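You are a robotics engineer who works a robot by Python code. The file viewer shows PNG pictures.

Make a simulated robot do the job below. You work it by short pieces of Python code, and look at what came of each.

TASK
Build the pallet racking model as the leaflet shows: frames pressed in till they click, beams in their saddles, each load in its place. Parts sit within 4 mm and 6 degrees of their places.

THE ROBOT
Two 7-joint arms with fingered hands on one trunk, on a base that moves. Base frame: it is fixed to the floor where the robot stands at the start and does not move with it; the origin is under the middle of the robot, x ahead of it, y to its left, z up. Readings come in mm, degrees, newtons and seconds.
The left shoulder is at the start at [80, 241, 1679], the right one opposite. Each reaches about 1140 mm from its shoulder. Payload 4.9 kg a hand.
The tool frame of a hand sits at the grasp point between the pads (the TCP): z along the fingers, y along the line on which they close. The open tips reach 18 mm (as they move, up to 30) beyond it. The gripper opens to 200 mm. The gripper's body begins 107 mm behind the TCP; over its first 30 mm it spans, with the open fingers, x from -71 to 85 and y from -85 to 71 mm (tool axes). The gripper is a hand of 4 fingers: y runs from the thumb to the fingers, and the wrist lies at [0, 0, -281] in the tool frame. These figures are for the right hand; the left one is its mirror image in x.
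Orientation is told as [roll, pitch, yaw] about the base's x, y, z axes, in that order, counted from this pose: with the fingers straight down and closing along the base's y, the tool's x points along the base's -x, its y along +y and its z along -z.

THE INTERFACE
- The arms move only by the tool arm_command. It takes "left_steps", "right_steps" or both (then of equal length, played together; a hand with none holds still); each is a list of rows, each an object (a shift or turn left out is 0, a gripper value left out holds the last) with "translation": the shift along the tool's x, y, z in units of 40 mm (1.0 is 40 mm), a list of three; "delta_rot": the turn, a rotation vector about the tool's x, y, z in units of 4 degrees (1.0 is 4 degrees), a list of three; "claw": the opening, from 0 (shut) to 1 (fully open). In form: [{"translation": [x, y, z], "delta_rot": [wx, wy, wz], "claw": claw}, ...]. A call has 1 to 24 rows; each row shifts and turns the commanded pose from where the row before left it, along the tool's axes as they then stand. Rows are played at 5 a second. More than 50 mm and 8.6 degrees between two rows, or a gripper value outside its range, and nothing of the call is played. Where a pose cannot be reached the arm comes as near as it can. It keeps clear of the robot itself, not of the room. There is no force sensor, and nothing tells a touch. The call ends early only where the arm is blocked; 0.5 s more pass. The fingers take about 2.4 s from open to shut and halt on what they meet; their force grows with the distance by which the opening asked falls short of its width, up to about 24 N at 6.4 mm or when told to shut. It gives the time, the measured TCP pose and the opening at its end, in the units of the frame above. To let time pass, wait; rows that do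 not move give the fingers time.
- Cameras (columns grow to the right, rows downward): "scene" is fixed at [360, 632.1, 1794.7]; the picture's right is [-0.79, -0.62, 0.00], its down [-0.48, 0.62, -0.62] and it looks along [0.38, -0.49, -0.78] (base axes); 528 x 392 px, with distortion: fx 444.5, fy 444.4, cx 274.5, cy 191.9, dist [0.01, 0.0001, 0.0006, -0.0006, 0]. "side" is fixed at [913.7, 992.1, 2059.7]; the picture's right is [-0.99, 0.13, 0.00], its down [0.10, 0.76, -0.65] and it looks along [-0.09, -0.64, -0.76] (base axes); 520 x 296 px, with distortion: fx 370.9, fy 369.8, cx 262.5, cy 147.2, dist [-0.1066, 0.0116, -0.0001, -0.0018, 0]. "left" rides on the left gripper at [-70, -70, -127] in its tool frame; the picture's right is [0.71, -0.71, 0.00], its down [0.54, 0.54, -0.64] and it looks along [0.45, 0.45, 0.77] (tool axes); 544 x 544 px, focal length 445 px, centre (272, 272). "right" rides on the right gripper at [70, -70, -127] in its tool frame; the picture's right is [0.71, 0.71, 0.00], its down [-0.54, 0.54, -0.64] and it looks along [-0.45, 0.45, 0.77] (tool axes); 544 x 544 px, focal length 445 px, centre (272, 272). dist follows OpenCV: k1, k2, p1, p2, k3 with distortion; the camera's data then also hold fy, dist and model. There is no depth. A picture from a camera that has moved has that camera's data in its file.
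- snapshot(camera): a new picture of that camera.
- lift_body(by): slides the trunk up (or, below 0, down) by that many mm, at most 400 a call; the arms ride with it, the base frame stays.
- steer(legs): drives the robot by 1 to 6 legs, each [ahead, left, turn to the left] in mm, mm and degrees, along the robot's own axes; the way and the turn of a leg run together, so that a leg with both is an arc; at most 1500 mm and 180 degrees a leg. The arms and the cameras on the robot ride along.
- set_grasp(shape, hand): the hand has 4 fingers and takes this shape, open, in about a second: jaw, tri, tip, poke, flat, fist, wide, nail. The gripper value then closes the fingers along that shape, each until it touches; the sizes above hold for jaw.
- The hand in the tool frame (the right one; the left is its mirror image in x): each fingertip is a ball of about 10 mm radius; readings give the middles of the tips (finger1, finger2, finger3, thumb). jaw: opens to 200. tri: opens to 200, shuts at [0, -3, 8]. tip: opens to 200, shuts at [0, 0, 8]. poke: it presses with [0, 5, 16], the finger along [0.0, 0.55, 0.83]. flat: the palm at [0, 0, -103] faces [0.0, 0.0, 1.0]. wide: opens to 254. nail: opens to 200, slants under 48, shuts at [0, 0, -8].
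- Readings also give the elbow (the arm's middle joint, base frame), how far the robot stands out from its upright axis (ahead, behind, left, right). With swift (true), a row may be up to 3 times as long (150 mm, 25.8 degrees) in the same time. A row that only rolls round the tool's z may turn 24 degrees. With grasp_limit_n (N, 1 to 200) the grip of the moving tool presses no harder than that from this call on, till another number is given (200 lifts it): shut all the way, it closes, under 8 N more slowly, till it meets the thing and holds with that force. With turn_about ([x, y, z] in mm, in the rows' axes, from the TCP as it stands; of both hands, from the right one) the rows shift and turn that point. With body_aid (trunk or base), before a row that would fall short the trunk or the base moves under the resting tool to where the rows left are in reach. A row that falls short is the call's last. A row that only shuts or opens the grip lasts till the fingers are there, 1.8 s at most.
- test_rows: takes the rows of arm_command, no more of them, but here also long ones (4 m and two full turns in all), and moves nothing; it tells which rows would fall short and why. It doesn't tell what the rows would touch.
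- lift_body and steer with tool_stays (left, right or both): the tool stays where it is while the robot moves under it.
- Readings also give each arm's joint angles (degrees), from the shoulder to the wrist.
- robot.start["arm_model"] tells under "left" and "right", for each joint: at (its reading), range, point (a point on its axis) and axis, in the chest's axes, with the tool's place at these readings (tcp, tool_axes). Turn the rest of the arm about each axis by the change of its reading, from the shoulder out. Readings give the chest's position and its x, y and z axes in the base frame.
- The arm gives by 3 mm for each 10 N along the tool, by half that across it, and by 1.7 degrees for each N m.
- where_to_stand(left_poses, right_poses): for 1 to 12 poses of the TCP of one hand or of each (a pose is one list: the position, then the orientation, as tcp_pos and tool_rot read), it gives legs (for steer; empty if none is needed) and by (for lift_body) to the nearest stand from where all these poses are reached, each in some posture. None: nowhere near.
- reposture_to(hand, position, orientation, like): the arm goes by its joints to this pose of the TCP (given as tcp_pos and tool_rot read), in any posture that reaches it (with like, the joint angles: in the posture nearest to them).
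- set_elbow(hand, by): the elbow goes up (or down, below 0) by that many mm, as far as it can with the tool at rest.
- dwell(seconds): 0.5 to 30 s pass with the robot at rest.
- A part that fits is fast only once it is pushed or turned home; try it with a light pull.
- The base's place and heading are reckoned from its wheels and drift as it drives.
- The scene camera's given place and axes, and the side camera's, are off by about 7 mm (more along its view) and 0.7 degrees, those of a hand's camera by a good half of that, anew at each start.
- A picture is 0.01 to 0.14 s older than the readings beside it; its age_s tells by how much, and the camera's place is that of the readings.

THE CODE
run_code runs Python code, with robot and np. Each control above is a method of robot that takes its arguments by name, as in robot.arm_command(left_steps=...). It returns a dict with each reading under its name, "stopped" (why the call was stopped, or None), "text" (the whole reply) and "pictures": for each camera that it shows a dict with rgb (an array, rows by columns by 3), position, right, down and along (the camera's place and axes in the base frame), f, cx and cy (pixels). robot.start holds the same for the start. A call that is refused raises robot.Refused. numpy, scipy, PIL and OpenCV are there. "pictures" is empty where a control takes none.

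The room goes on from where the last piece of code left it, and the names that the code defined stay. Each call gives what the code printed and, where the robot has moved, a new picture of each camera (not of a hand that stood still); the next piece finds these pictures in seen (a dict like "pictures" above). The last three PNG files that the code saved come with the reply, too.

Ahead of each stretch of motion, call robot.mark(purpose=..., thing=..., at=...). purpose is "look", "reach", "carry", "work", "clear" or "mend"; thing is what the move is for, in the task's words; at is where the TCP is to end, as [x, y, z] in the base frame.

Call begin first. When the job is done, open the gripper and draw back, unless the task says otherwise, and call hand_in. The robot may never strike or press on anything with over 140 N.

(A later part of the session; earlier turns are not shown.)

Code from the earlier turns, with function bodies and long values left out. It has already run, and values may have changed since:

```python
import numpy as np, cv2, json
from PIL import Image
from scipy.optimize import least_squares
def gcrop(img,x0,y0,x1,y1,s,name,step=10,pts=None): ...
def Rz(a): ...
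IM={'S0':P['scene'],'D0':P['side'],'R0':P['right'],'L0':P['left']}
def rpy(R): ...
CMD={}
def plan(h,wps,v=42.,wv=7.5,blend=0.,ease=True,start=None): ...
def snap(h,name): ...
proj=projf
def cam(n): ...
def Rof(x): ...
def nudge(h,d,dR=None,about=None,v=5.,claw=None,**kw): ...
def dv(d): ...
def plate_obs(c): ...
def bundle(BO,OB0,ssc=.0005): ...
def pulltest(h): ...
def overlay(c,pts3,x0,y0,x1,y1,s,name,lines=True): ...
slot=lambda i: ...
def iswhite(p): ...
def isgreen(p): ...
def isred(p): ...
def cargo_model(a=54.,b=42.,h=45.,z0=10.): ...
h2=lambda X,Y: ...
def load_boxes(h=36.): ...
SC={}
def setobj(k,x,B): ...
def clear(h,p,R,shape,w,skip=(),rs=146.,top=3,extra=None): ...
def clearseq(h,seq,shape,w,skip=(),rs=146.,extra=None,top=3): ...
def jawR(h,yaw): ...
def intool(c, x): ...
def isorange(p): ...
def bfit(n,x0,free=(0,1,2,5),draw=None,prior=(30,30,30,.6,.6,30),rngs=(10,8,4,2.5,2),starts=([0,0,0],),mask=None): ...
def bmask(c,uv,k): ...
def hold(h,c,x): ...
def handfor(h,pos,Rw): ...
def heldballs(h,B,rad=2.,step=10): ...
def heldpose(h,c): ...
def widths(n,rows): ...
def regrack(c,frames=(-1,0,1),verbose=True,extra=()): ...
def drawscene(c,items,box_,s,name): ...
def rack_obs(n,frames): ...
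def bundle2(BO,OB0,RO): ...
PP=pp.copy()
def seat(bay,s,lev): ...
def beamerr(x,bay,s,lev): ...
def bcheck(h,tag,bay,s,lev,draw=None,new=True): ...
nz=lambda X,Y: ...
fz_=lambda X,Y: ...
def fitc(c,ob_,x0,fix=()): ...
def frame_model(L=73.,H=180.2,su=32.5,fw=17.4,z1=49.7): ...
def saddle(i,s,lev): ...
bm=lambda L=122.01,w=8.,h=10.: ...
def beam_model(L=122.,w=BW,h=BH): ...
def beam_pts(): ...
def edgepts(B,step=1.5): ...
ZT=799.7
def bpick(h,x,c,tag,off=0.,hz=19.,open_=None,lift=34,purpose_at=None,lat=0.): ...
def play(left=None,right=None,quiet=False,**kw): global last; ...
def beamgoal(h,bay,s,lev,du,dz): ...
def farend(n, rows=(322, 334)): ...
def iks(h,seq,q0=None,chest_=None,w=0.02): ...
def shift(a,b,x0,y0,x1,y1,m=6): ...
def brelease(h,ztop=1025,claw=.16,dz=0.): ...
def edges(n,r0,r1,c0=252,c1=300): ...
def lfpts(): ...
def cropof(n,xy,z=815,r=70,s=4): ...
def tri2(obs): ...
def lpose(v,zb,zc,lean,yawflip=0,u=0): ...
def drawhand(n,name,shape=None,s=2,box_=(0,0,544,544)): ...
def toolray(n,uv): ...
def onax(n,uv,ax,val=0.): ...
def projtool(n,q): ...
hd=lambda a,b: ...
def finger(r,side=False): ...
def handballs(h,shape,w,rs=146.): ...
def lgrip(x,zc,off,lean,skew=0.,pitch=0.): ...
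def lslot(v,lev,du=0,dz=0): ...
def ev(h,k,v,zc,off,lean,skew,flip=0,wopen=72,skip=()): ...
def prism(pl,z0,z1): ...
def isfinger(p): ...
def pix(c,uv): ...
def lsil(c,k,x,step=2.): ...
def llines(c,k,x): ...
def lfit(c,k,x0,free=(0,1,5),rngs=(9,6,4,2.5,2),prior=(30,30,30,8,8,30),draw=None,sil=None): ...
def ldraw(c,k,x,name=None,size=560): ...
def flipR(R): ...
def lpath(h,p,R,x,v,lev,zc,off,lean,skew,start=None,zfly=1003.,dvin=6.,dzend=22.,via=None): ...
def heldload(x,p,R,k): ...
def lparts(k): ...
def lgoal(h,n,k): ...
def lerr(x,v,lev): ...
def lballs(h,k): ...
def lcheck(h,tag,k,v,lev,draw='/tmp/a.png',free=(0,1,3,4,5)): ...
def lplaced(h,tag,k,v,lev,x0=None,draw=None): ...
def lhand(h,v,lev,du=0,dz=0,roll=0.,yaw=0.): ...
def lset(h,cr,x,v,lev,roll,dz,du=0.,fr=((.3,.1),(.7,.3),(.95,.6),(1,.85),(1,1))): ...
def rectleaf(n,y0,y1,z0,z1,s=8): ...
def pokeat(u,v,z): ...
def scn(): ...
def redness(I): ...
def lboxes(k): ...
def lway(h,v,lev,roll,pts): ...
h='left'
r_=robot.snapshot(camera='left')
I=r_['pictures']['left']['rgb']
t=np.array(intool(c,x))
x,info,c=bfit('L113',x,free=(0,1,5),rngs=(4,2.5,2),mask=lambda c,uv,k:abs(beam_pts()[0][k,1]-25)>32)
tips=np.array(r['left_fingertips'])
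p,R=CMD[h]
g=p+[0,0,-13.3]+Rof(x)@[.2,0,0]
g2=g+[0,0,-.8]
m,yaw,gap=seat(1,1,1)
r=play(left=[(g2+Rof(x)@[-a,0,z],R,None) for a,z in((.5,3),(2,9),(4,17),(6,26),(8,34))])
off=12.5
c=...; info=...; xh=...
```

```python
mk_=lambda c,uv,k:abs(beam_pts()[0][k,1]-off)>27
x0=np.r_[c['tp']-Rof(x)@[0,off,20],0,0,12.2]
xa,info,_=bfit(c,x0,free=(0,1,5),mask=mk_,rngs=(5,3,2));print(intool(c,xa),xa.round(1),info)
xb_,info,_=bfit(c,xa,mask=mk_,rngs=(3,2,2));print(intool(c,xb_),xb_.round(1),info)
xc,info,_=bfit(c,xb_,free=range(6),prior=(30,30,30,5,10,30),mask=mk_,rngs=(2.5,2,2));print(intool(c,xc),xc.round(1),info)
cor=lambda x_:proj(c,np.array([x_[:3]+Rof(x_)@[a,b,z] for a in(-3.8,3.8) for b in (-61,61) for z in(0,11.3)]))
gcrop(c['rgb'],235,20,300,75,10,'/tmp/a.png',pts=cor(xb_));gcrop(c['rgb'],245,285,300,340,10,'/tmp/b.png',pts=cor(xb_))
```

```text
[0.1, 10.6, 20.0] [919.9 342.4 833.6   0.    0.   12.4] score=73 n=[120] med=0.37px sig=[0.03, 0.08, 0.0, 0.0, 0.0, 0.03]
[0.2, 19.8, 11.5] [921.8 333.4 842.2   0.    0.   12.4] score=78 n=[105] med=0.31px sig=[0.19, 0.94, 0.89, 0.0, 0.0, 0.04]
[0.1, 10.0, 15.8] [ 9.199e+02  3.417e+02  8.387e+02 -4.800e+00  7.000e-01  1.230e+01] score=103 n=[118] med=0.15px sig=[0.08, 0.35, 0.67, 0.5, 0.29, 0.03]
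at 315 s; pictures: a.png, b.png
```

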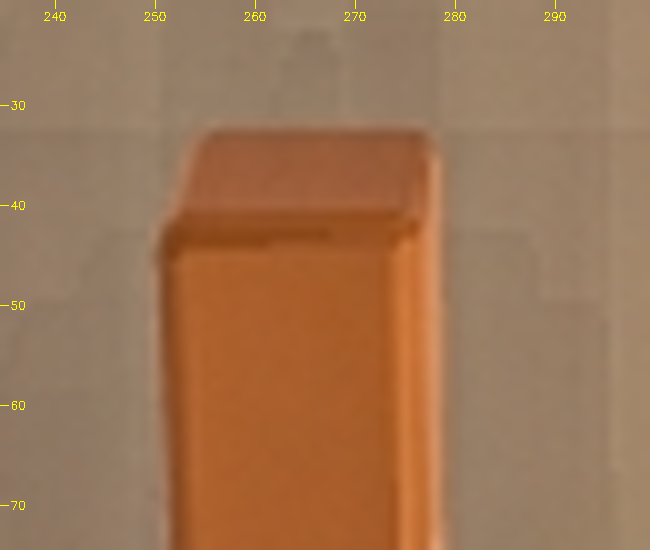

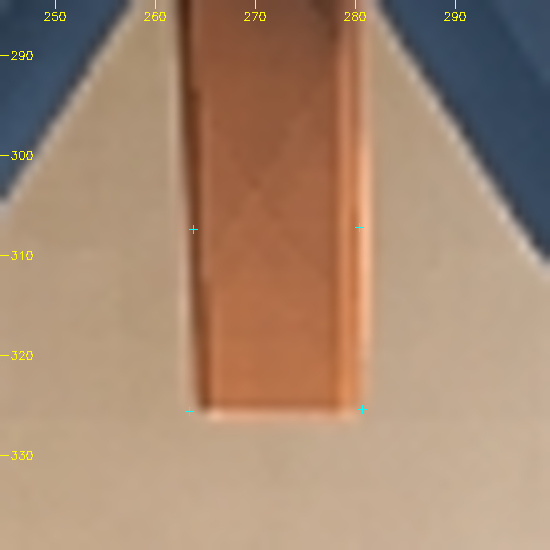

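```python
c13=cam('L113');x13,info,_=bfit(c13,x,free=range(6),prior=(30,30,30,5,10,30),mask=lambda c,uv,k:abs(beam_pts()[0][k,1]-25)>32,rngs=(2.5,2,2));print('level case',intool(c13,x13),x13.round(1),info)
def wid(n,r0,r1,c0=240,c1=295):
    g=IM[n]['rgb'].astype(float)[r0:r1,c0:c1].mean(0);f=(g[:,0]-g[:,2])/(g.sum(1)+15);bgl,bgr=f[:4].mean(),f[-4:].mean();top=np.median(np.sort(f)[-10:]);i0=f.argmax();o=[]
    for s_,bg in((-1,bgl),(1,bgr)):
        th=(top+bg)/2;i=i0
        while f[i+s_]>th: i+=s_
        o.append(c0+i+s_*(f[i]-th)/(f[i]-f[i+s_]))
    return np.round(o+[o[1]-o[0]],2).tolist()
def modw(c_,x_,row):
    L_=[proj(c_,np.array([x_[:3]+Rof(x_)@[a,b,11.3] for b in np.linspace(-61,61,60)])) for a in(3.8,-3.8)];v=[np.interp(row,l[:,1],l[:,0]) for l in L_];return round(abs(v[1]-v[0]),2)
for n,c_,x_,rows in(('L113',c13,x,((30,50),(90,110),(280,296))),('L114',c,xa,((50,70),(110,130),(305,321)))):
    for r0,r1 in rows: print(n,r0,wid(n,r0,r1,*( (250,290) if r0>200 else (240,295))),'level model',modw(c_,x_,(r0+r1)/2),'tilted',modw(c_,xc,(r0+r1)/2) if n=='L114' else '')
Image.fromarray(np.hstack([cv2.resize(IM['L113']['rgb'][0:55,235:300],None,fx=9,fy=9,interpolation=cv2.INTER_CUBIC),cv2.resize(IM['L114']['rgb'][20:75,235:300],None,fx=9,fy=9,interpolation=cv2.INTER_CUBIC)])).save('/tmp/a.png')
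```

```text
level case [-1.5, 12.1, 30.4] [ 9.297e+02  3.418e+02  8.047e+02 -4.000e+00 -6.000e-01  1.070e+01] score=75 n=[96] med=0.25px sig=[0.12, 0.21, 0.61, 0.41, 0.53, 0.06]
L113 30 [253.08, 277.53, 24.45] level model 23.7 tilted 
L113 90 [254.65, 276.32, 21.67] level model 21.83 tilted 
L113 280 [257.47, 274.69, 17.22] level model 15.97 tilted 
L114 50 [251.05, 277.75, 26.69] level model 25.43 tilted 27.31
L114 110 [254.23, 277.71, 23.48] level model 23.37 tilted 24.82
L114 305 [263.48, 280.82, 17.33] level model 16.73 tilted 16.81
at 315 s; pictures: a.png
```

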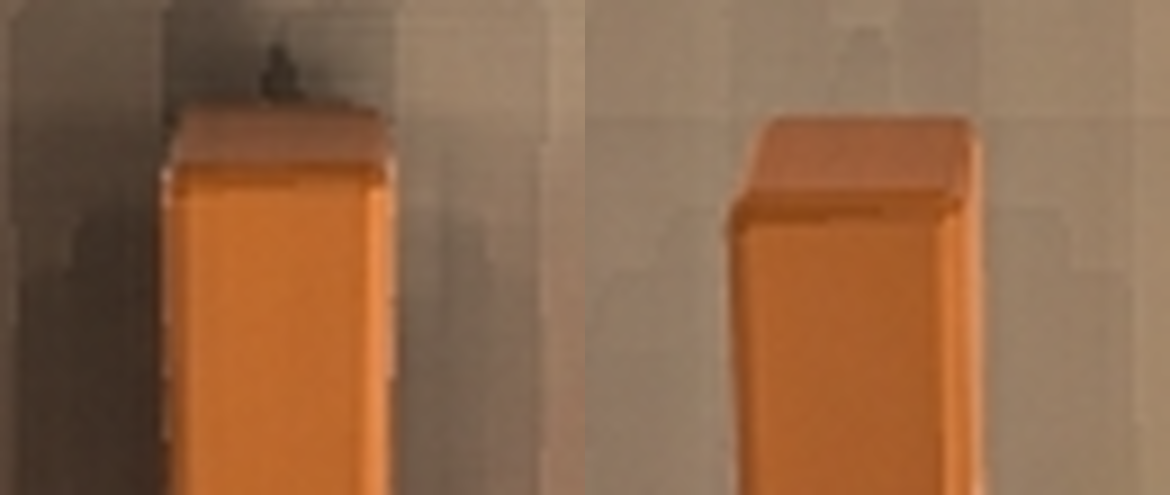

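```python
def endrows(n,x_,c_):
    o=[]
    g=c_['rgb'].astype(float)
    P_=[x_[:3]+Rof(x_)@[0,b,z] for b in(-61,61) for z in(0,11.3)];uv=proj(c_,np.array(P_));i0,i1=uv[:,1].argmin(),uv[:,1].argmax()
    for i in(i0,i1):
        u_,v_=uv[i];rows=np.arange(int(v_)-7,int(v_)+9);rows=rows[(rows>=0)&(rows<544)];pr=g[rows,int(u_)-4:int(u_)+5].mean(1);f=(pr[:,0]-pr[:,1])/(pr.sum(1)+15)
        d=np.gradient(f)*(1 if i==i0 else -1);j=np.clip(d.argmax(),2,len(d)-3);w=np.clip(d[j-2:j+3],0,None);o.append(float((rows[j-2:j+3]*w).sum()/w.sum()))
    return o,(i0,i1)
def bends(c_,x_):
    o,ii=endrows(None,x_,c_);L_=np.array([[0,b,z] for b in(-61,61) for z in(0,11.3)])[list(ii)]
    s_=least_squares(lambda y:proj(c_,x_[:3]+(L_+[0,y[0],y[1]])@Rof(x_).T)[:,1]-o,[0,0]);x2=x_.copy();x2[:3]+=Rof(x_)@[0,*s_.x];return x2,np.round(o,1)
x2,o=bends(c13,x);print('level case',intool(c13,x2),intool(c13,x),o)
xh,o=bends(c,xa);print(intool(c,xh),o);hold(h,c,xh)
FLIP=2;p0,R0=CMD[h];g,Rg=beamgoal(h,1,1,1,12,13);print(g,rpy(Rg))
top=g+dv([5,0,0]);top[2]=1036
sq=plan(h,[(p0+[-12,-10,70],R0),([895,250,1020],Rg),(top+[-4,45,0],Rg),(top-[0,0,10],Rg),(g,Rg)],v=[26,38,40,26,16],blend=.5)
ex=heldballs(h,beam_model());print(len(sq),clearseq(h,sq,'jaw',15,extra=ex,top=5))
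g0,R0_=beamgoal(h,1,1,1,0,0);print(clear(h,g0,R0_,'jaw',15),clear(h,g0,R0_,'jaw',31))
```

```text
level case [-1.9, 10.4, 36.7] [-1.9, 12.5, 34.5] [ 17.4 301.1]
[0.1, 9.1, 21.1] [ 32.4 326. ]
[879.29877394  46.71604814 980.27407578] [-2.16111571e-02 -1.23286077e-01 -3.95033622e+01]
16 [(4.3, 'frame0', 'held', 15), (4.3, 'frame1', 'held', 15), (35.6, 'plate', 'f[-1, 0]2', 0), (40.7, 'table', 'held', 0), (43.6, 'rL0', 'held', 15)]
[(8.3, 'frame1', 'f[1, 0]1'), (25.5, 'frame0', 'f[0, -1]0'), (30.4, 'rL0', 'f[1, 0]2')] [(3.5, 'frame1', 'f[1, 0]1'), (21.5, 'frame0', 'f[0, -1]0'), (30.4, 'rL0', 'f[1, 0]2')]
at 315 s; pictures: none, as the robot has not moved
```

```python
r=play(left=sq);print(r['left_fingertips'])
def bcheck2(h,tag,bay,s,lev,off=0.,draw=None,ends=True):
    n=h[0].upper()+tag;snap(h,n);cr=regrack(cam(n));xa=heldpose(h,cr)
    x,info,_=bfit(cr,xa,free=(0,5),mask=lambda c,uv,k:abs(beam_pts()[0][k,1]-off)>27,rngs=(4,2.5,2));o=None
    if ends: x,o=bends(cr,x)
    print(n,beamerr(x,bay,s,lev)[0],'| inhand',intool(cr,x),o,info[:20],'| by hold',beamerr(xa,bay,s,lev)[1].round(1).tolist(),'true-cmd',((cr['tp']-CMD[h][0])@Rz(PP[3])).round(1))
    if draw: drawscene(cr,[SC['frame0'],SC['frame%d'%bay],(x,beam_model())],(180,0,360,400),2.6,draw)
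    return x,cr
x,cr=bcheck2(h,'115',1,1,1,off=9,draw='/tmp/a.png')
```

```text
t=319.0 l cmd [879.3, 46.7, 980.3] err [-0.1, -0.6, -1.3] [0.0, 0.3, 0.3] w 12.9 el [567, 319, 1201] q [20, 22, -60, 93, 20, -104, 94]
[[-15.5, 0.7, 8.1], [-0.1, 16.4, 7.8], [16.5, 1.3, 7.1], [0.7, -15.0, 7.8]]
  rack [44, 128, 79] [0.74, 0.06, 0.28, -0.04, 0.07, -0.03] [0.15, 0.15, 0.12]
L115 mid [13.3, 0.2, 10.1] right end u,z [13.3, 10.1] left end u,z [13.2, 10.1] gap 124.0 | inhand [-0.0, 8.6, 22.8] [ 33.  324.1] score=47 n=[111] med | by hold [13.1, -0.4, 11.9] true-cmd [ 1.2 -0.4 -1.1]
at 319 s; pictures: scene, left, side, a.png
```

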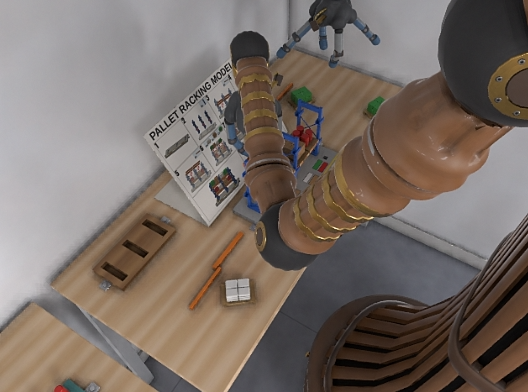

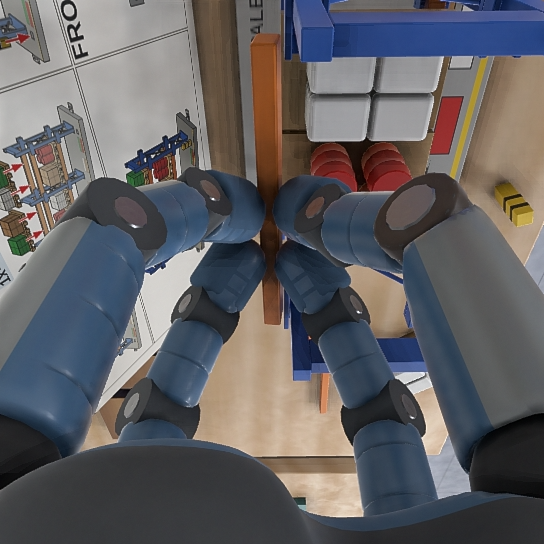

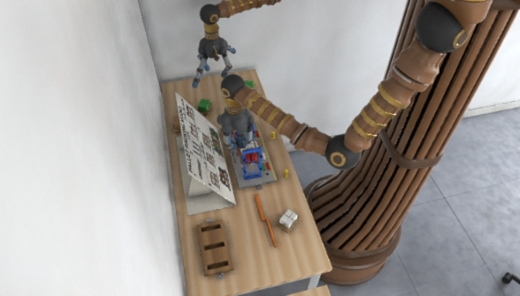

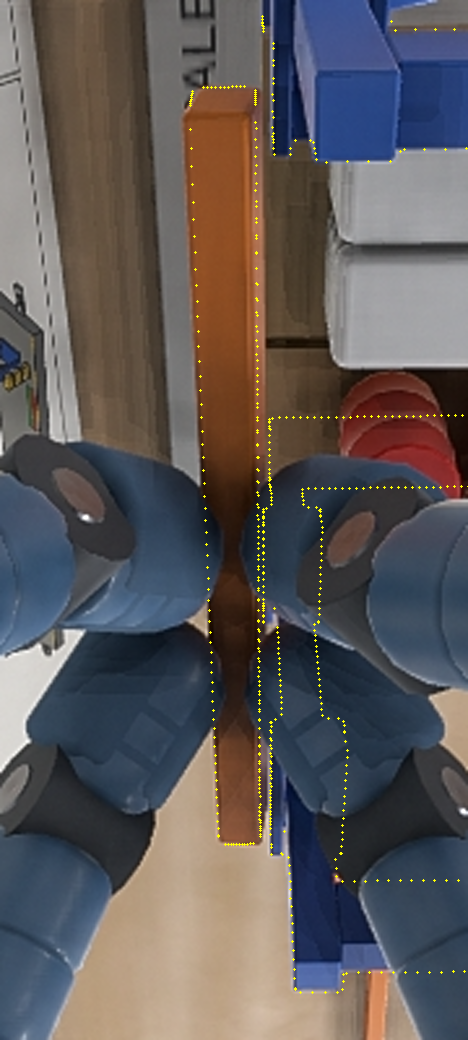

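```python
def drawbeam(c_,x_,box_,s,name):
    x0,y0,x1,y1=box_;I=cv2.resize(c_['rgb'][y0:y1,x0:x1],None,fx=s,fy=s,interpolation=cv2.INTER_CUBIC).copy()
    V=np.array([[a,b,z] for a in(-3.8,3.8) for b in(-61,61) for z in(0,11.3)]);uv=(proj(c_,x_[:3]+V@Rof(x_).T)-[x0,y0]+.5)*s-.5
    for i in range(8):
        for j in range(i):
            if (V[i]!=V[j]).sum()==1: cv2.line(I,tuple(np.round(uv[i]).astype(int)),tuple(np.round(uv[j]).astype(int)),(255,255,0),1)
    if name: Image.fromarray(I).save(name)
    return I
xr_,info,_=bfit(cr,x,free=(0,4,5),prior=(30,30,30,5,30,30),mask=lambda c,uv,k:abs(beam_pts()[0][k,1]-9)>27,rngs=(4,2.5,2));print(xr_.round(1),info)
ims=[]
for th in(0,6,10,14):
    x_=x.copy();x_[4]=th;x_[:3]-=Rof(x)@[5.6*np.sin(np.radians(th)),0,0];ims.append(np.vstack([drawbeam(cr,x_,(243,25,290,70),7,None),drawbeam(cr,x_,(248,292,295,332),7,None)]))
Image.fromarray(np.hstack(ims)).save('/tmp/a.png');gcrop(cr['rgb'],240,25,295,70,12,'/tmp/b.png')
```

```text
[880.8  38.  956.3  -0.    6.6   6.8] score=53 n=[94] med=0.49px sig=[0.11, 0.0, 0.0, 0.0, 0.61, 0.07]
at 319 s; pictures: a.png, b.png
```

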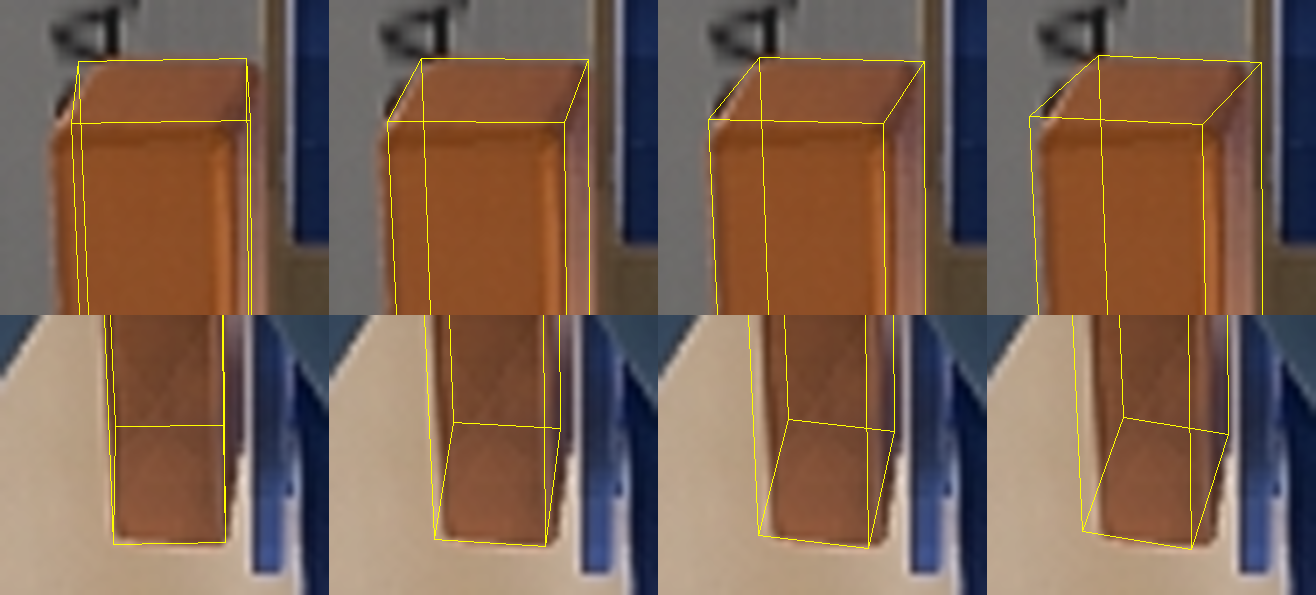

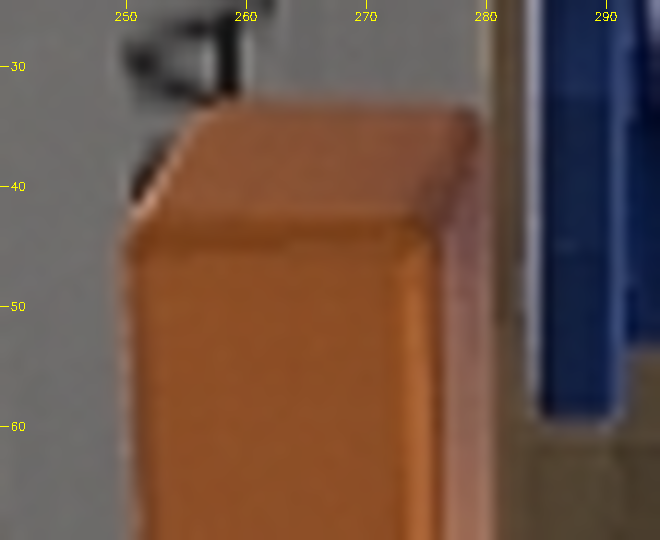

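```python
x_=x.copy();x_[4]=8;x_[:3]-=Rof(x)@[.7,0,0]
xr_,info,_=bfit(cr,x_,free=(0,5),mask=lambda c,uv,k:abs(beam_pts()[0][k,1]-9)>27,rngs=(3,2,2));print(beamerr(xr_,1,1,1)[0],xr_.round(1));hold(h,cr,xr_)
mid=beamerr(xr_,1,1,1)[1];piv=xr_[:3]-(cr['tp']-CMD[h][0])
r=nudge(h,[9.6-mid[0],0,2.2],[0,-7,0],about=piv,v=3);print(r['left_fingertips'])
x,cr=bcheck2(h,'116',1,1,1,off=9)
Image.fromarray(np.vstack([drawbeam(cr,x,(235,25,300,70),8,None),drawbeam(cr,x,(240,292,305,332),8,None)])).save('/tmp/a.png')
```

```text
mid [12.2, 0.2, 10.1] right end u,z [12.6, 10.2] left end u,z [11.9, 10.1] gap 124.0 [880.4  37.9 956.3  -0.    8.    7. ]
 t=319.9 l cmd [873.9, 46.1, 982.4] err [1.3, -1.7, -1.1] [-0.1, -0.0, 0.4] w 12.9 el [534, 319, 1188] q [24, 18, -65, 99, 11, -101, 94]
[[-15.5, 0.7, 8.1], [-0.1, 16.4, 7.8], [16.5, 1.3, 7.1], [0.7, -15.0, 7.8]]
  rack [88, 96, 57] [-0.13, 1.04, 0.13, -0.0, 0.09, -0.11] [0.06, 0.22, 0.16]
L116 mid [9.4, 0.2, 12.5] right end u,z [9.6, 12.6] left end u,z [9.2, 12.4] gap 124.0 | inhand [-2.0, 8.5, 22.8] [ 33.2 324. ] score=56 n=[89] med= | by hold [9.4, 0.2, 12.5] true-cmd [ 1.  -0.4 -1. ]
at 320 s; pictures: scene, left, side, a.png
```

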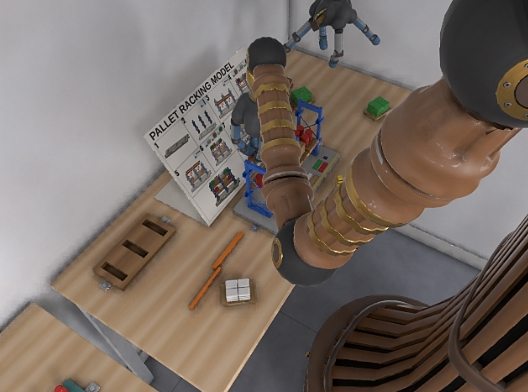

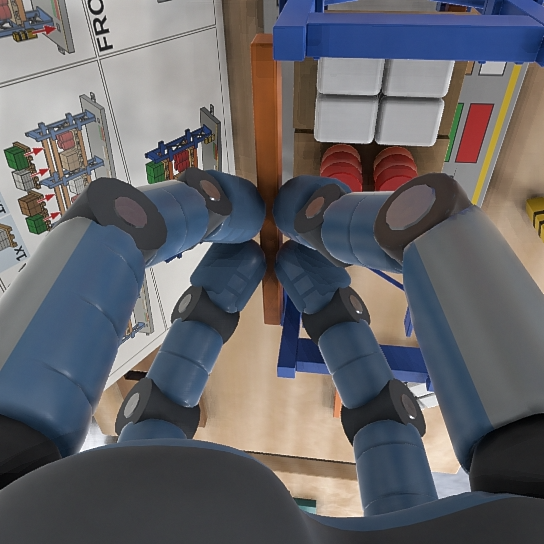

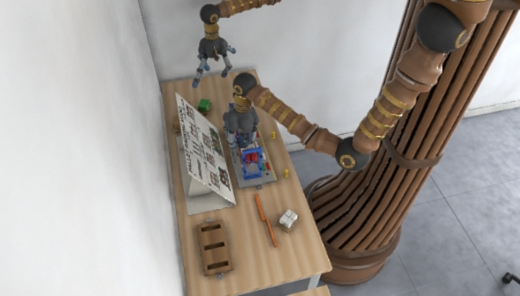

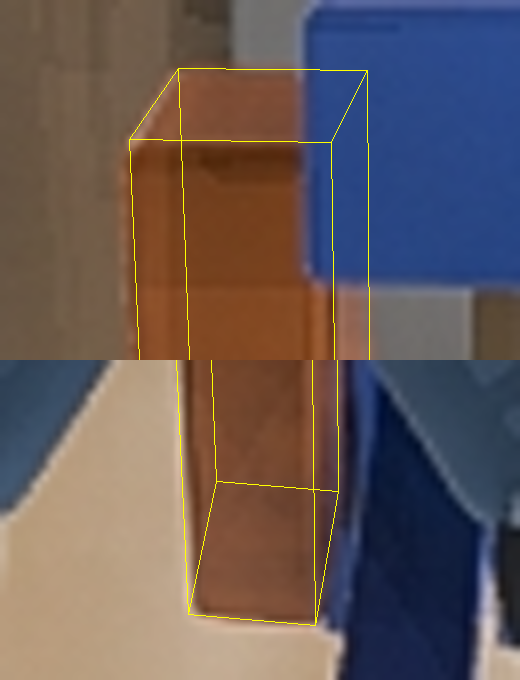

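```python
hold(h,cr,x);p0,R0=CMD[h]
r=play(left=[(p0+dv([-2,0,0]),R0,None),(p0+dv([-4.8,0,0]),R0,None)]);print(r['left_fingertips'])
x,cr=bcheck2(h,'117',1,1,1,off=9,ends=False);print(farend('L116',(310,320)),farend('L117',(310,320)),wid('L116',70,90),wid('L117',70,90))
```

```text
t=320.8 l cmd [869.2, 45.5, 982.4] err [2.3, -0.6, -1.2] [0.0, 0.1, 0.4] w 12.9 el [531, 317, 1185] q [25, 17, -65, 99, 11, -101, 94]
[[-15.5, 0.7, 8.1], [-0.1, 16.4, 7.8], [16.5, 1.3, 7.1], [0.7, -15.0, 7.8]]
  rack [88, 90, 83] [0.38, -0.06, -0.46, -0.05, 0.08, -0.08] [0.05, 0.23, 0.4]
L117 mid [4.8, 0.1, 11.6] right end u,z [5.2, 11.6] left end u,z [4.3, 11.6] gap 124.0 | inhand [-1.9, 8.5, 22.8] None score=51 n=[73] med= | by hold [4.9, 0.1, 11.6] true-cmd [ 1.2 -0.6 -1.9]
[263.3, 279.4] [263.4, 281.9] [251.65, 279.05, 27.4] [251.58, 276.84, 25.26]
at 321 s; pictures: scene, left, side
```

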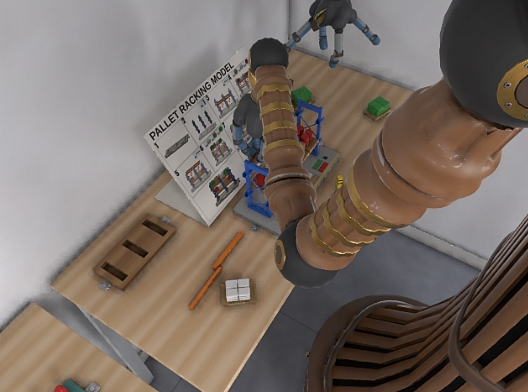

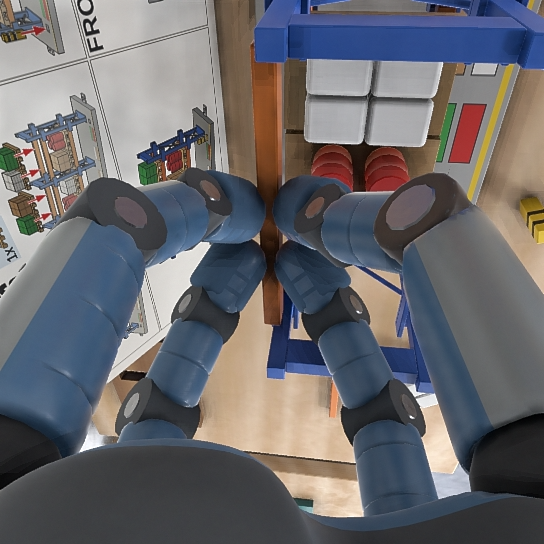

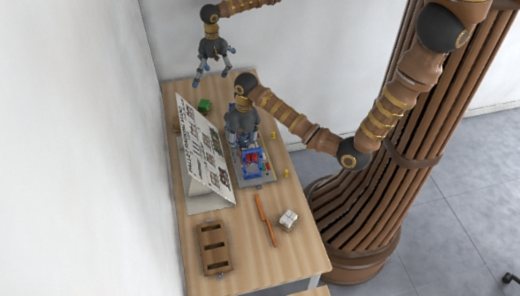

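```python
p0,R0=CMD[h];piv=x[:3]-(cr['tp']-p0)
r=nudge(h,[-4.8,0,-1.5],[0,0,-.3],about=piv,v=2.6);print(r['left_fingertips'])
x,cr=bcheck2(h,'118',1,1,1,off=9,ends=False);mid=beamerr(x,1,1,1)[1]
if abs(mid[0])<1.2:
    p0,R0=CMD[h];du=-mid[0]*.8;n_=mid[2]-1.0
    r=play(left=[(p0+dv([du,0,-n_*f]),R0,None) for f in(.25,.6,1)]);print(r['left_fingertips'])
    x,cr=bcheck2(h,'119',1,1,1,off=9,ends=False);print(endrows(None,x,cr)[0])
    Image.fromarray(np.vstack([drawbeam(cr,x,(235,60,300,105),8,None),drawbeam(cr,x,(240,292,305,352),8,None)])).save('/tmp/a.png')
```

```text
t=321.7 l cmd [864.4, 45.0, 980.9] err [0.7, -1.5, -1.6] [0.1, 0.2, 0.1] w 12.9 el [528, 313, 1184] q [25, 16, -66, 100, 10, -101, 93]
[[-15.6, 1.8, 7.6], [-1.0, 15.8, 7.8], [16.5, 1.3, 7.1], [0.7, -15.0, 7.8]]
  rack [92, 93, 130] [0.15, 0.76, -0.28, 0.01, 0.03, 0.14] [0.07, 0.22, 1.04]
L118 mid [-0.9, 0.2, 10.1] right end u,z [-0.7, 10.0] left end u,z [-1.1, 10.2] gap 124.0 | inhand [-1.9, 8.5, 22.8] None score=38 n=[69] med= | by hold [-0.8, 0.2, 10.1] true-cmd [ 0.4 -0.5 -1.8]
 t=322.5 l cmd [865.1, 45.1, 971.8] err [-0.4, -0.6, -0.9] [0.1, 0.2, 0.1] w 11.9 el [521, 318, 1186] q [25, 16, -66, 99, 10, -100, 92]
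[[-15.5, 1.7, 7.8], [-1.0, 15.8, 7.8], [16.5, 1.3, 7.1], [0.7, -15.0, 7.8]]
  rack [83, 106, 132] [1.05, 0.15, 0.08, -0.02, 0.09, 0.0] [0.08, 0.22, 0.42]
L119 mid [0.2, 0.3, 1.4] right end u,z [0.5, 1.3] left end u,z [-0.0, 1.4] gap 124.0 | inhand [-2.1, 8.5, 22.8] None score=21 n=[57] med= | by hold [0.1, 0.3, 1.4] true-cmd [ 0.6 -0.3 -1.4]
[35.91333344933615, 322.3945350477553]
at 323 s; pictures: scene, left, side, a.png
```

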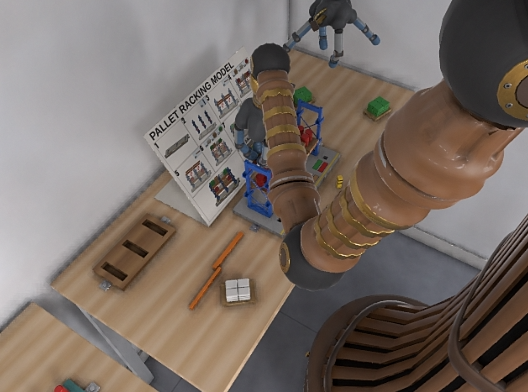

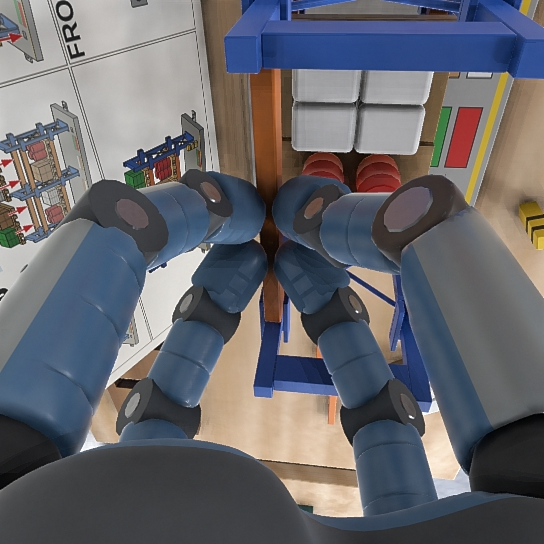

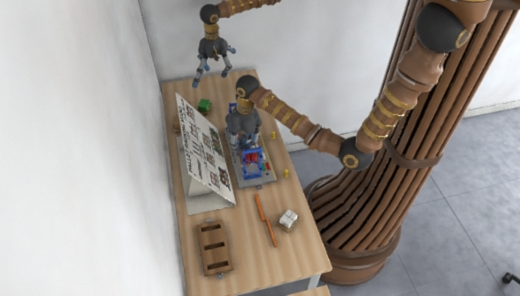

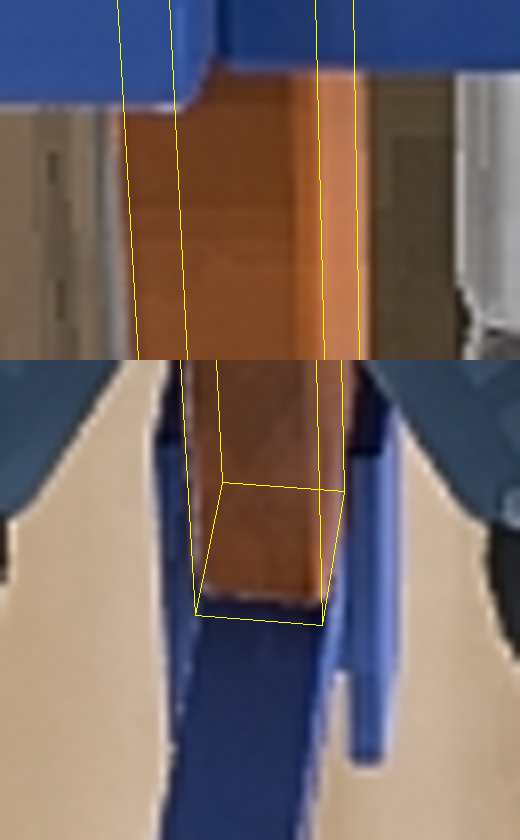

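```python
r=brelease(h,1022,claw=.145,dz=-.3)
snap(h,'L120');cr=regrack(cam('L120'))
m,yaw,gap=seat(1,1,1);xb=np.r_[m,0,0,yaw];setobj('beamLR1',xb,beam_model())
x,info,_=bfit(cr,xb,free=(0,1,5),rngs=(3,2,2));print(beamerr(x,1,1,1)[0],info)
drawbeam(cr,xb,(215,0,315,290),3.6,'/tmp/a.png');
```

```text
t=323.9 l cmd [865.1, 45.1, 971.5] err [1.5, 0.1, -1.0] [0.1, 0.2, 0.1] w 28.3 el [524, 314, 1185] q [25, 16, -66, 99, 10, -100, 92]
 t=325.2 l cmd [865.1, 45.1, 1022.0] err [1.8, 0.0, -1.0] [-0.1, 0.1, 0.1] w 28.3 el [537, 319, 1190] q [23, 18, -63, 104, 11, -107, 94]
  rack [122, 96, 173] [-0.78, -0.62, 0.18, 0.03, -0.09, -0.03] [0.11, 0.15, 0.44]
mid [-0.3, 0.5, 0.0] right end u,z [-0.2, 0.0] left end u,z [-0.4, 0.0] gap 124.0 score=108 n=[126] med=0.21px sig=[0.03, 0.09, 0.0, 0.0, 0.0, 0.04]
at 325 s; pictures: scene, left, side, a.png
```

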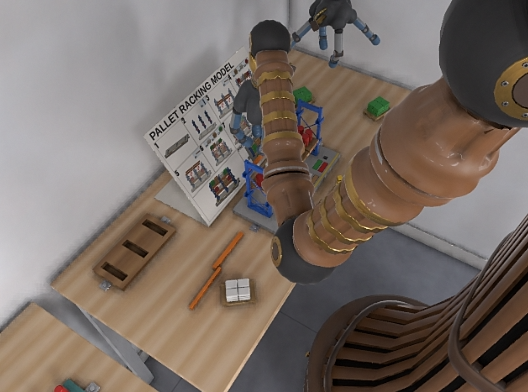

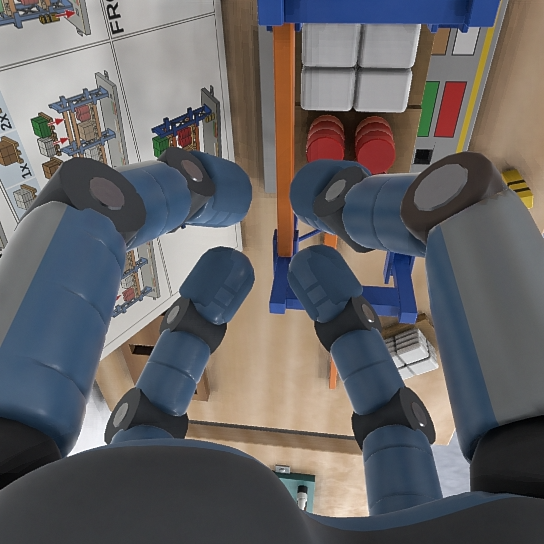

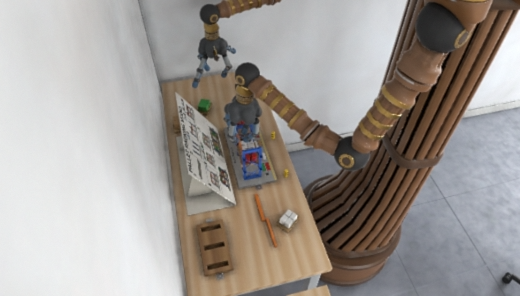

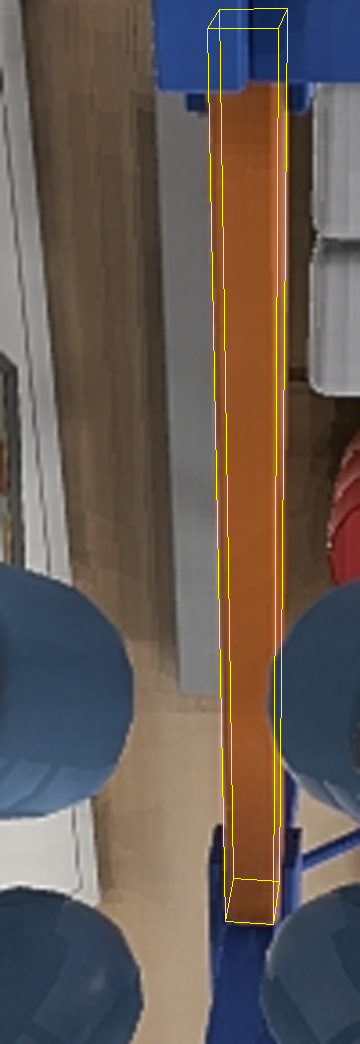

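```python
Rg=jawR('left',97.8)
for off in(-10,-13,-16):
    g=SC['B2'][0][:3]+Rof(SC['B2'][0])@[0,off,18.7];print(off,[clear(h,g+[0,0,z],Rg,'jaw',29,skip=('table','B2'),top=2) for z in(0,15)])
off=-14;g=SC['B2'][0][:3]+Rof(SC['B2'][0])@[2,off,56]
p0,R0=CMD[h]
sq=plan(h,[(p0+[-4,35,12],R0),([815,240,1020],Rg),(g+[4,-8,70],Rg),(g,Rg)],v=[28,42,38,22],blend=.6)
print(len(sq),clearseq(h,sq,'jaw',29,top=4))
robot.mark(purpose='reach',thing='beam',at=(g-[0,0,37]).tolist())
r=play(left=sq);snap(h,'L121')
x,info,c=bfit('L121',SC['B2'][0],free=(0,1,5),starts=([0,0,0],[3,0,0],[-3,0,0],[0,3,0],[0,-3,0]));x2,o=bends(c,x);print(x.round(1),info,intool(c,x),intool(c,x2),o)
drawbeam(c,x,(215,0,330,330),3,'/tmp/a.png');
```

```text
-10 [[(1.1, 'w2', 'f[0, -1]2'), (14.4, 'B3', 'f[-1, 0]2')], [(6.0, 'w2', 'f[0, -1]2'), (22.5, 'B3', 'f[-1, 0]2')]]
-13 [[(2.4, 'w2', 'f[0, -1]2'), (11.7, 'B3', 'f[-1, 0]2')], [(7.9, 'w2', 'f[0, -1]2'), (20.0, 'B3', 'f[-1, 0]2')]]
-16 [[(4.1, 'w2', 'f[0, -1]2'), (9.2, 'B3', 'f[-1, 0]2')], [(10.0, 'w2', 'f[0, -1]2'), (17.7, 'B3', 'f[-1, 0]2')]]
14 [(17.3, 'w2', 'f[0, -1]2', 13), (20.5, 'frame1', 'f[1, 0]2', 1), (28.6, 'B2', 'f[1, 0]2', 13), (36.4, 'B3', 'f[-1, 0]2', 13)]
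 t=328.3 l cmd [791.7, 340.2, 855.7] err [-0.3, -0.7, -2.5] [-0.1, 0.1, 0.2] w 28.3 el [389, 240, 1162] q [60, -9, -45, 98, -6, -92, 38]
[787.4 352.6 799.7   0.    0.    8.1] score=110 n=[168] med=0.39px sig=[0.03, 0.06, 0.0, 0.0, 0.0, 0.04] [1.8, -12.9, 53.6] [1.8, -12.9, 53.4] [ 74.5 310.2]
at 328 s; pictures: scene, left, side, a.png
```

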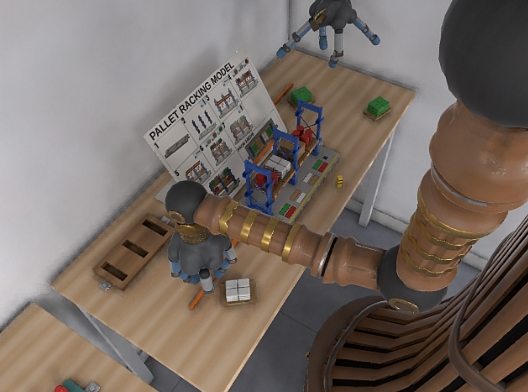

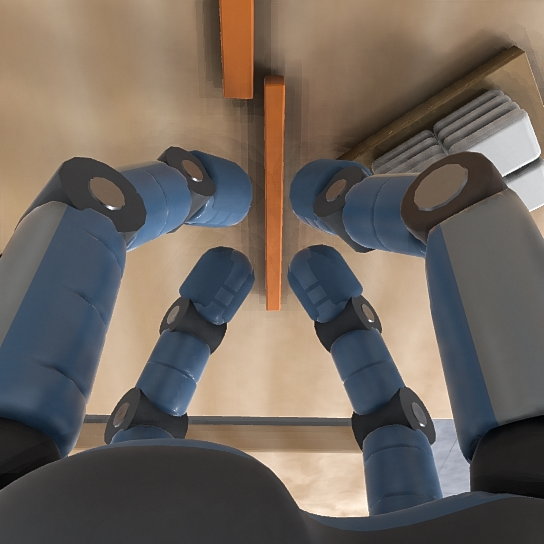

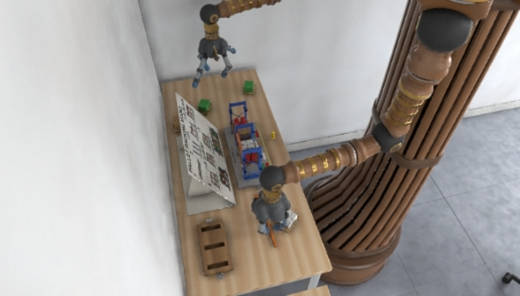

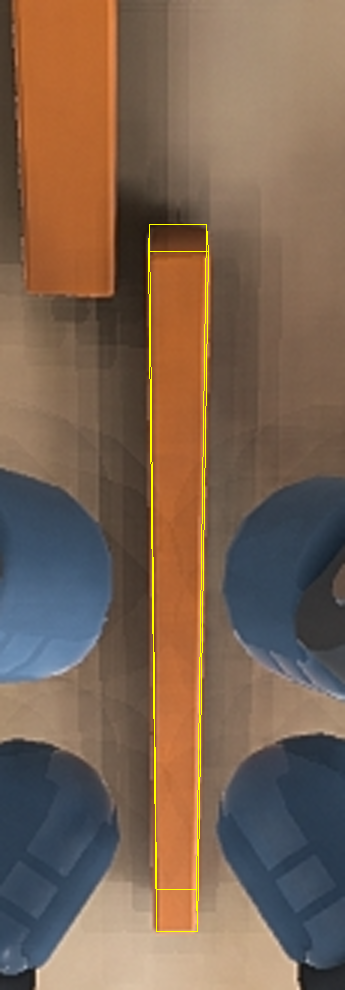

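```python
m,yaw,gap=seat(1,-1,1);off=-15
xh=bpick(h,x,c,'122',off=off,hz=18.6,lat=.6,purpose_at=m+[0,0,19]);del SC['B2']
c=cam('L122');mk_=lambda c,uv,k:abs(beam_pts()[0][k,1]-off)>27
xa,info,_=bfit(c,np.r_[c['tp']-Rof(x)@[0,off,19],0,0,xh[5]],free=(0,5),mask=mk_,rngs=(5,3,2));xh,o=bends(c,xa);print(intool(c,xh),o,info[:24]);hold(h,c,xh)
Image.fromarray(np.vstack([drawbeam(c,xh,(240,int(o[0])-10,305,int(o[0])+30),8,None),drawbeam(c,xh,(240,int(o[1])-30,305,int(o[1])+10),8,None)])).save('/tmp/a.png')
FLIP=2;p0,R0=CMD[h];g,Rg=beamgoal(h,1,-1,1,-11.5,14);g=g-dv([1,-.4,-1.2]);print(g,rpy(Rg))
top=g+dv([-5,0,0]);top[2]=1036
sq=plan(h,[(p0+[8,-8,70],R0),([806,240,1020],Rg),(top+[-4,45,0],Rg),(top-[0,0,10],Rg),(g,Rg)],v=[26,38,40,26,16],blend=.5)
ex=heldballs(h,beam_model());print(len(sq),clearseq(h,sq,'jaw',15,extra=ex,top=5))
g0,R0_=beamgoal(h,1,-1,1,0,0);print(clear(h,g0,R0_,'jaw',15),clear(h,g0,R0_,'jaw',27))
```

```text
t=329.5 l cmd [790.8, 338.0, 820.7] err [0.1, -0.1, -1.3] [0.1, -0.1, 0.2] w 28.5 el [388, 247, 1163] q [59, -8, -45, 93, -6, -87, 39]
 t=332.2 l cmd [790.8, 338.0, 854.7] err [-0.7, -0.5, 0.0] [0.1, 0.0, 0.3] w 12.8 el [384, 235, 1164] q [61, -9, -46, 98, -7, -92, 38]
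w 12.1 12.8 [[-17.0, 1.1, 8.4], [-0.8, 17.9, 8.4], [15.3, 0.3, 8.1], [-0.6, -16.3, 8.1]] dyaw -0.1
[788.2, 355.1, 834.3, 0.0, 0.0, 7.1] [-0.5, -17.3, 19.5] score=82 n=[110] med=0.38px sig=
[-0.6, -17.2, 19.3] [117.5 363.7] score=56 n=[78] med=0.40
[792.71522091  10.65373034 980.64095416] [  0.15598529   0.11416105 -37.54833602]
17 [(4.7, 'frame1', 'held', 16), (4.9, 'frame0', 'held', 16), (23.3, 'w2', 'f[0, -1]2', 0), (34.3, 'B3', 'held', 0), (41.7, 'table', 'held', 0)]
[(1.6, 'frame0', 'f[-1, 0]1'), (29.8, 'beamLR1', 'f[-1, 0]1'), (30.0, 'frame1', 'f[0, 1]0')] [(-1.8, 'frame0', 'f[-1, 0]1'), (26.1, 'beamLR1', 'f[-1, 0]1'), (26.6, 'frame1', 'f[0, 1]0')]
at 332 s; pictures: scene, left, side, a.png
```

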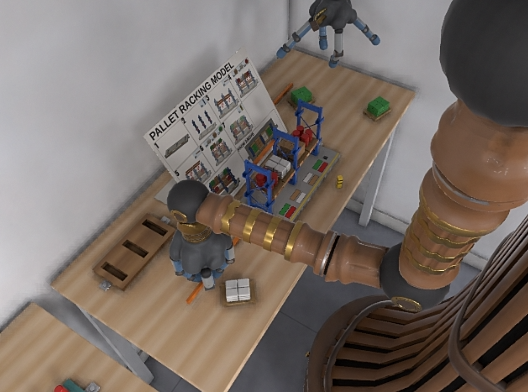

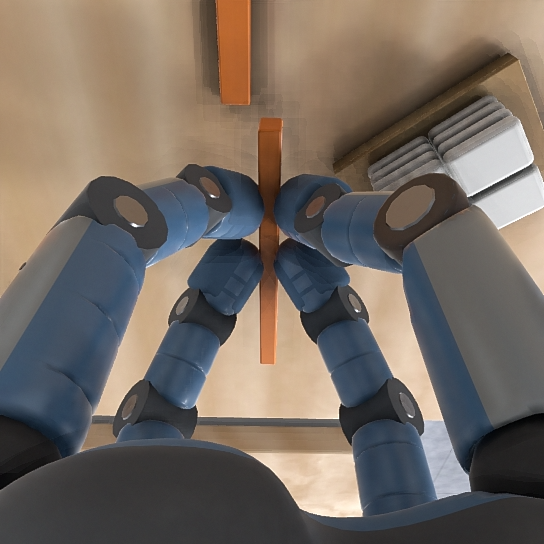

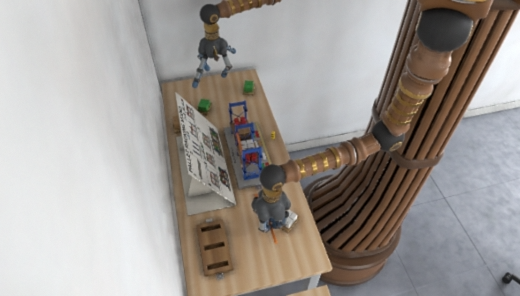

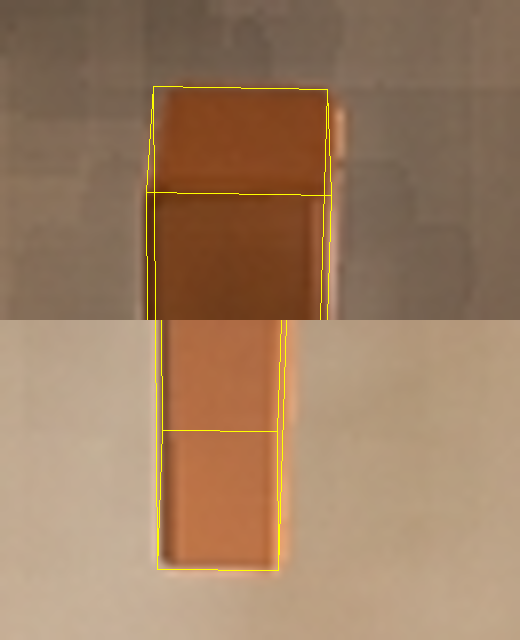

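```python
r=play(left=sq);print(r['left_fingertips'])
x,cr=bcheck2(h,'123',1,-1,1,off=-17)
o=endrows(None,x,cr)[0];Image.fromarray(np.vstack([drawbeam(cr,x,(240,int(o[0])-10,305,int(o[0])+30),8,None),drawbeam(cr,x,(240,int(o[1])-30,305,int(o[1])+10),8,None)])).save('/tmp/a.png')
xq,info,_=bfit(cr,SC['beamLR1'][0],free=(0,2,5),rngs=(3,2,2));print('rear',beamerr(xq,1,1,1)[0],info)
```

```text
t=337.4 l cmd [792.7, 10.7, 980.6] err [0.2, 0.5, -2.0] [-0.1, -0.1, 0.1] w 12.8 el [399, 128, 1190] q [81, -20, -100, 102, -20, -105, 67]
[[-17.0, 1.1, 8.4], [0.1, 17.9, 7.7], [15.3, 0.3, 8.1], [-0.6, -16.3, 8.1]]
  rack [154, 344, 245] [-1.11, -1.13, 0.7, 0.08, -0.14, -0.1] [0.23, 0.55, 0.21]
L123 mid [-12.8, -0.1, 13.4] right end u,z [-12.2, 13.5] left end u,z [-13.4, 13.3] gap 123.9 | inhand [-0.4, -17.4, 19.6] [117.6 363.4] score=78 n=[109] med | by hold [-12.5, -0.3, 13.8] true-cmd [-0.  -0.7 -1.4]
rear mid [-0.4, 0.1, 0.6] right end u,z [-0.6, 0.6] left end u,z [-0.3, 0.6] gap 124.0 score=20 n=[26] med=0.25px sig=[0.07, 0.0, 0.16, 0.0, 0.0, 0.09]
at 337 s; pictures: scene, left, side, a.png
```

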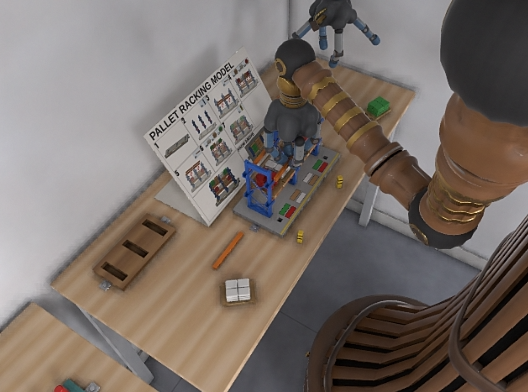

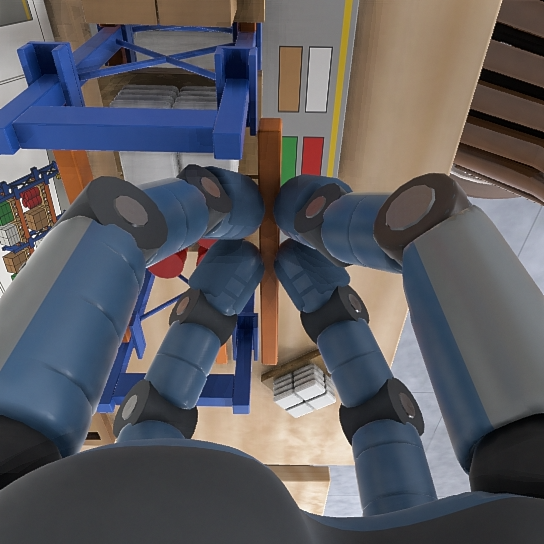

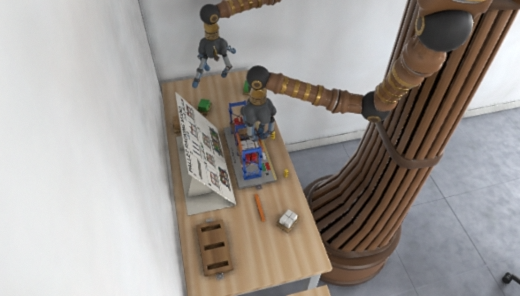

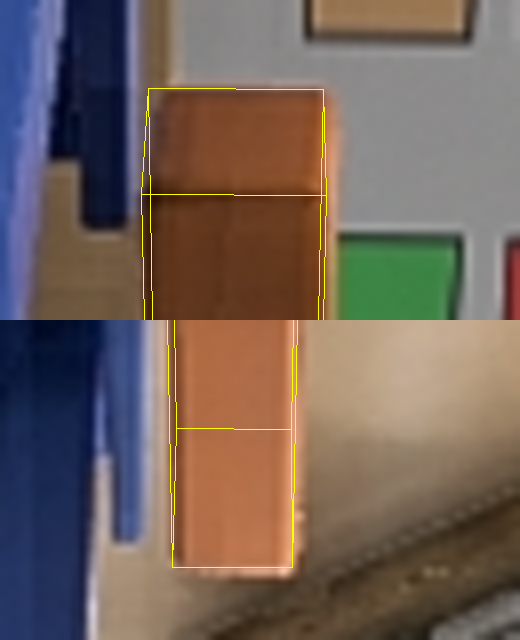

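```python
hold(h,cr,x);piv=x[:3]-(cr['tp']-CMD[h][0]);f0=farend('L123',(345,358));w0=wid('L123',135,150,250,292)
r=nudge(h,[3.4,.1,0],[0,0,-.55],about=piv,v=2.5)
x,cr=bcheck2(h,'124',1,-1,1,off=-17,ends=False);mid=beamerr(x,1,-1,1)[1]
if abs(mid[1])<.75:
    p0,R0=CMD[h]
    r=play(left=[(p0+dv([2,-mid[1]*.4,0]),R0,None),(p0+dv([4.6,-mid[1]*.4,0]),R0,None)]);print(r['left_fingertips'])
    x,cr=bcheck2(h,'125',1,-1,1,off=-17,ends=False);print(f0,farend('L125',(345,358)))
```

```text
t=338.0 l cmd [795.9, 11.1, 980.6] err [0.1, 0.4, -2.5] [-0.1, 0.1, 0.3] w 12.8 el [398, 125, 1190] q [82, -20, -101, 102, -20, -105, 66]
  rack [156, 374, 295] [-0.72, -0.71, 0.12, 0.04, -0.12, -0.19] [0.21, 0.65, 0.62]
L124 mid [-9.5, 0.1, 13.4] right end u,z [-9.7, 13.4] left end u,z [-9.4, 13.3] gap 123.9 | inhand [-0.4, -17.4, 19.6] None score=63 n=[110] med | by hold [-9.7, 0.2, 13.4] true-cmd [-0.2 -0.5 -1.4]
 t=339.0 l cmd [800.5, 11.6, 980.6] err [0.7, -0.6, -2.3] [-0.1, 0.0, 0.3] w 12.8 el [402, 125, 1190] q [84, -20, -102, 101, -20, -105, 66]
[[-17.0, 1.1, 8.4], [0.1, 17.9, 7.7], [15.3, 0.3, 8.1], [-0.6, -16.3, 8.1]]
  rack [172, 357, 273] [0.29, -0.17, 0.01, 0.08, 0.05, -0.22] [0.17, 0.48, 0.36]
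L125 mid [-4.2, 0.1, 12.6] right end u,z [-4.3, 12.6] left end u,z [-4.0, 12.5] gap 123.9 | inhand [-0.5, -17.4, 19.6] None score=61 n=[89] med= | by hold [-4.3, 0.1, 12.6] true-cmd [ 0.6 -0.5 -2.3]
[260.8, 277.2] [260.2, 275.0]
at 339 s; pictures: scene, left, side
```

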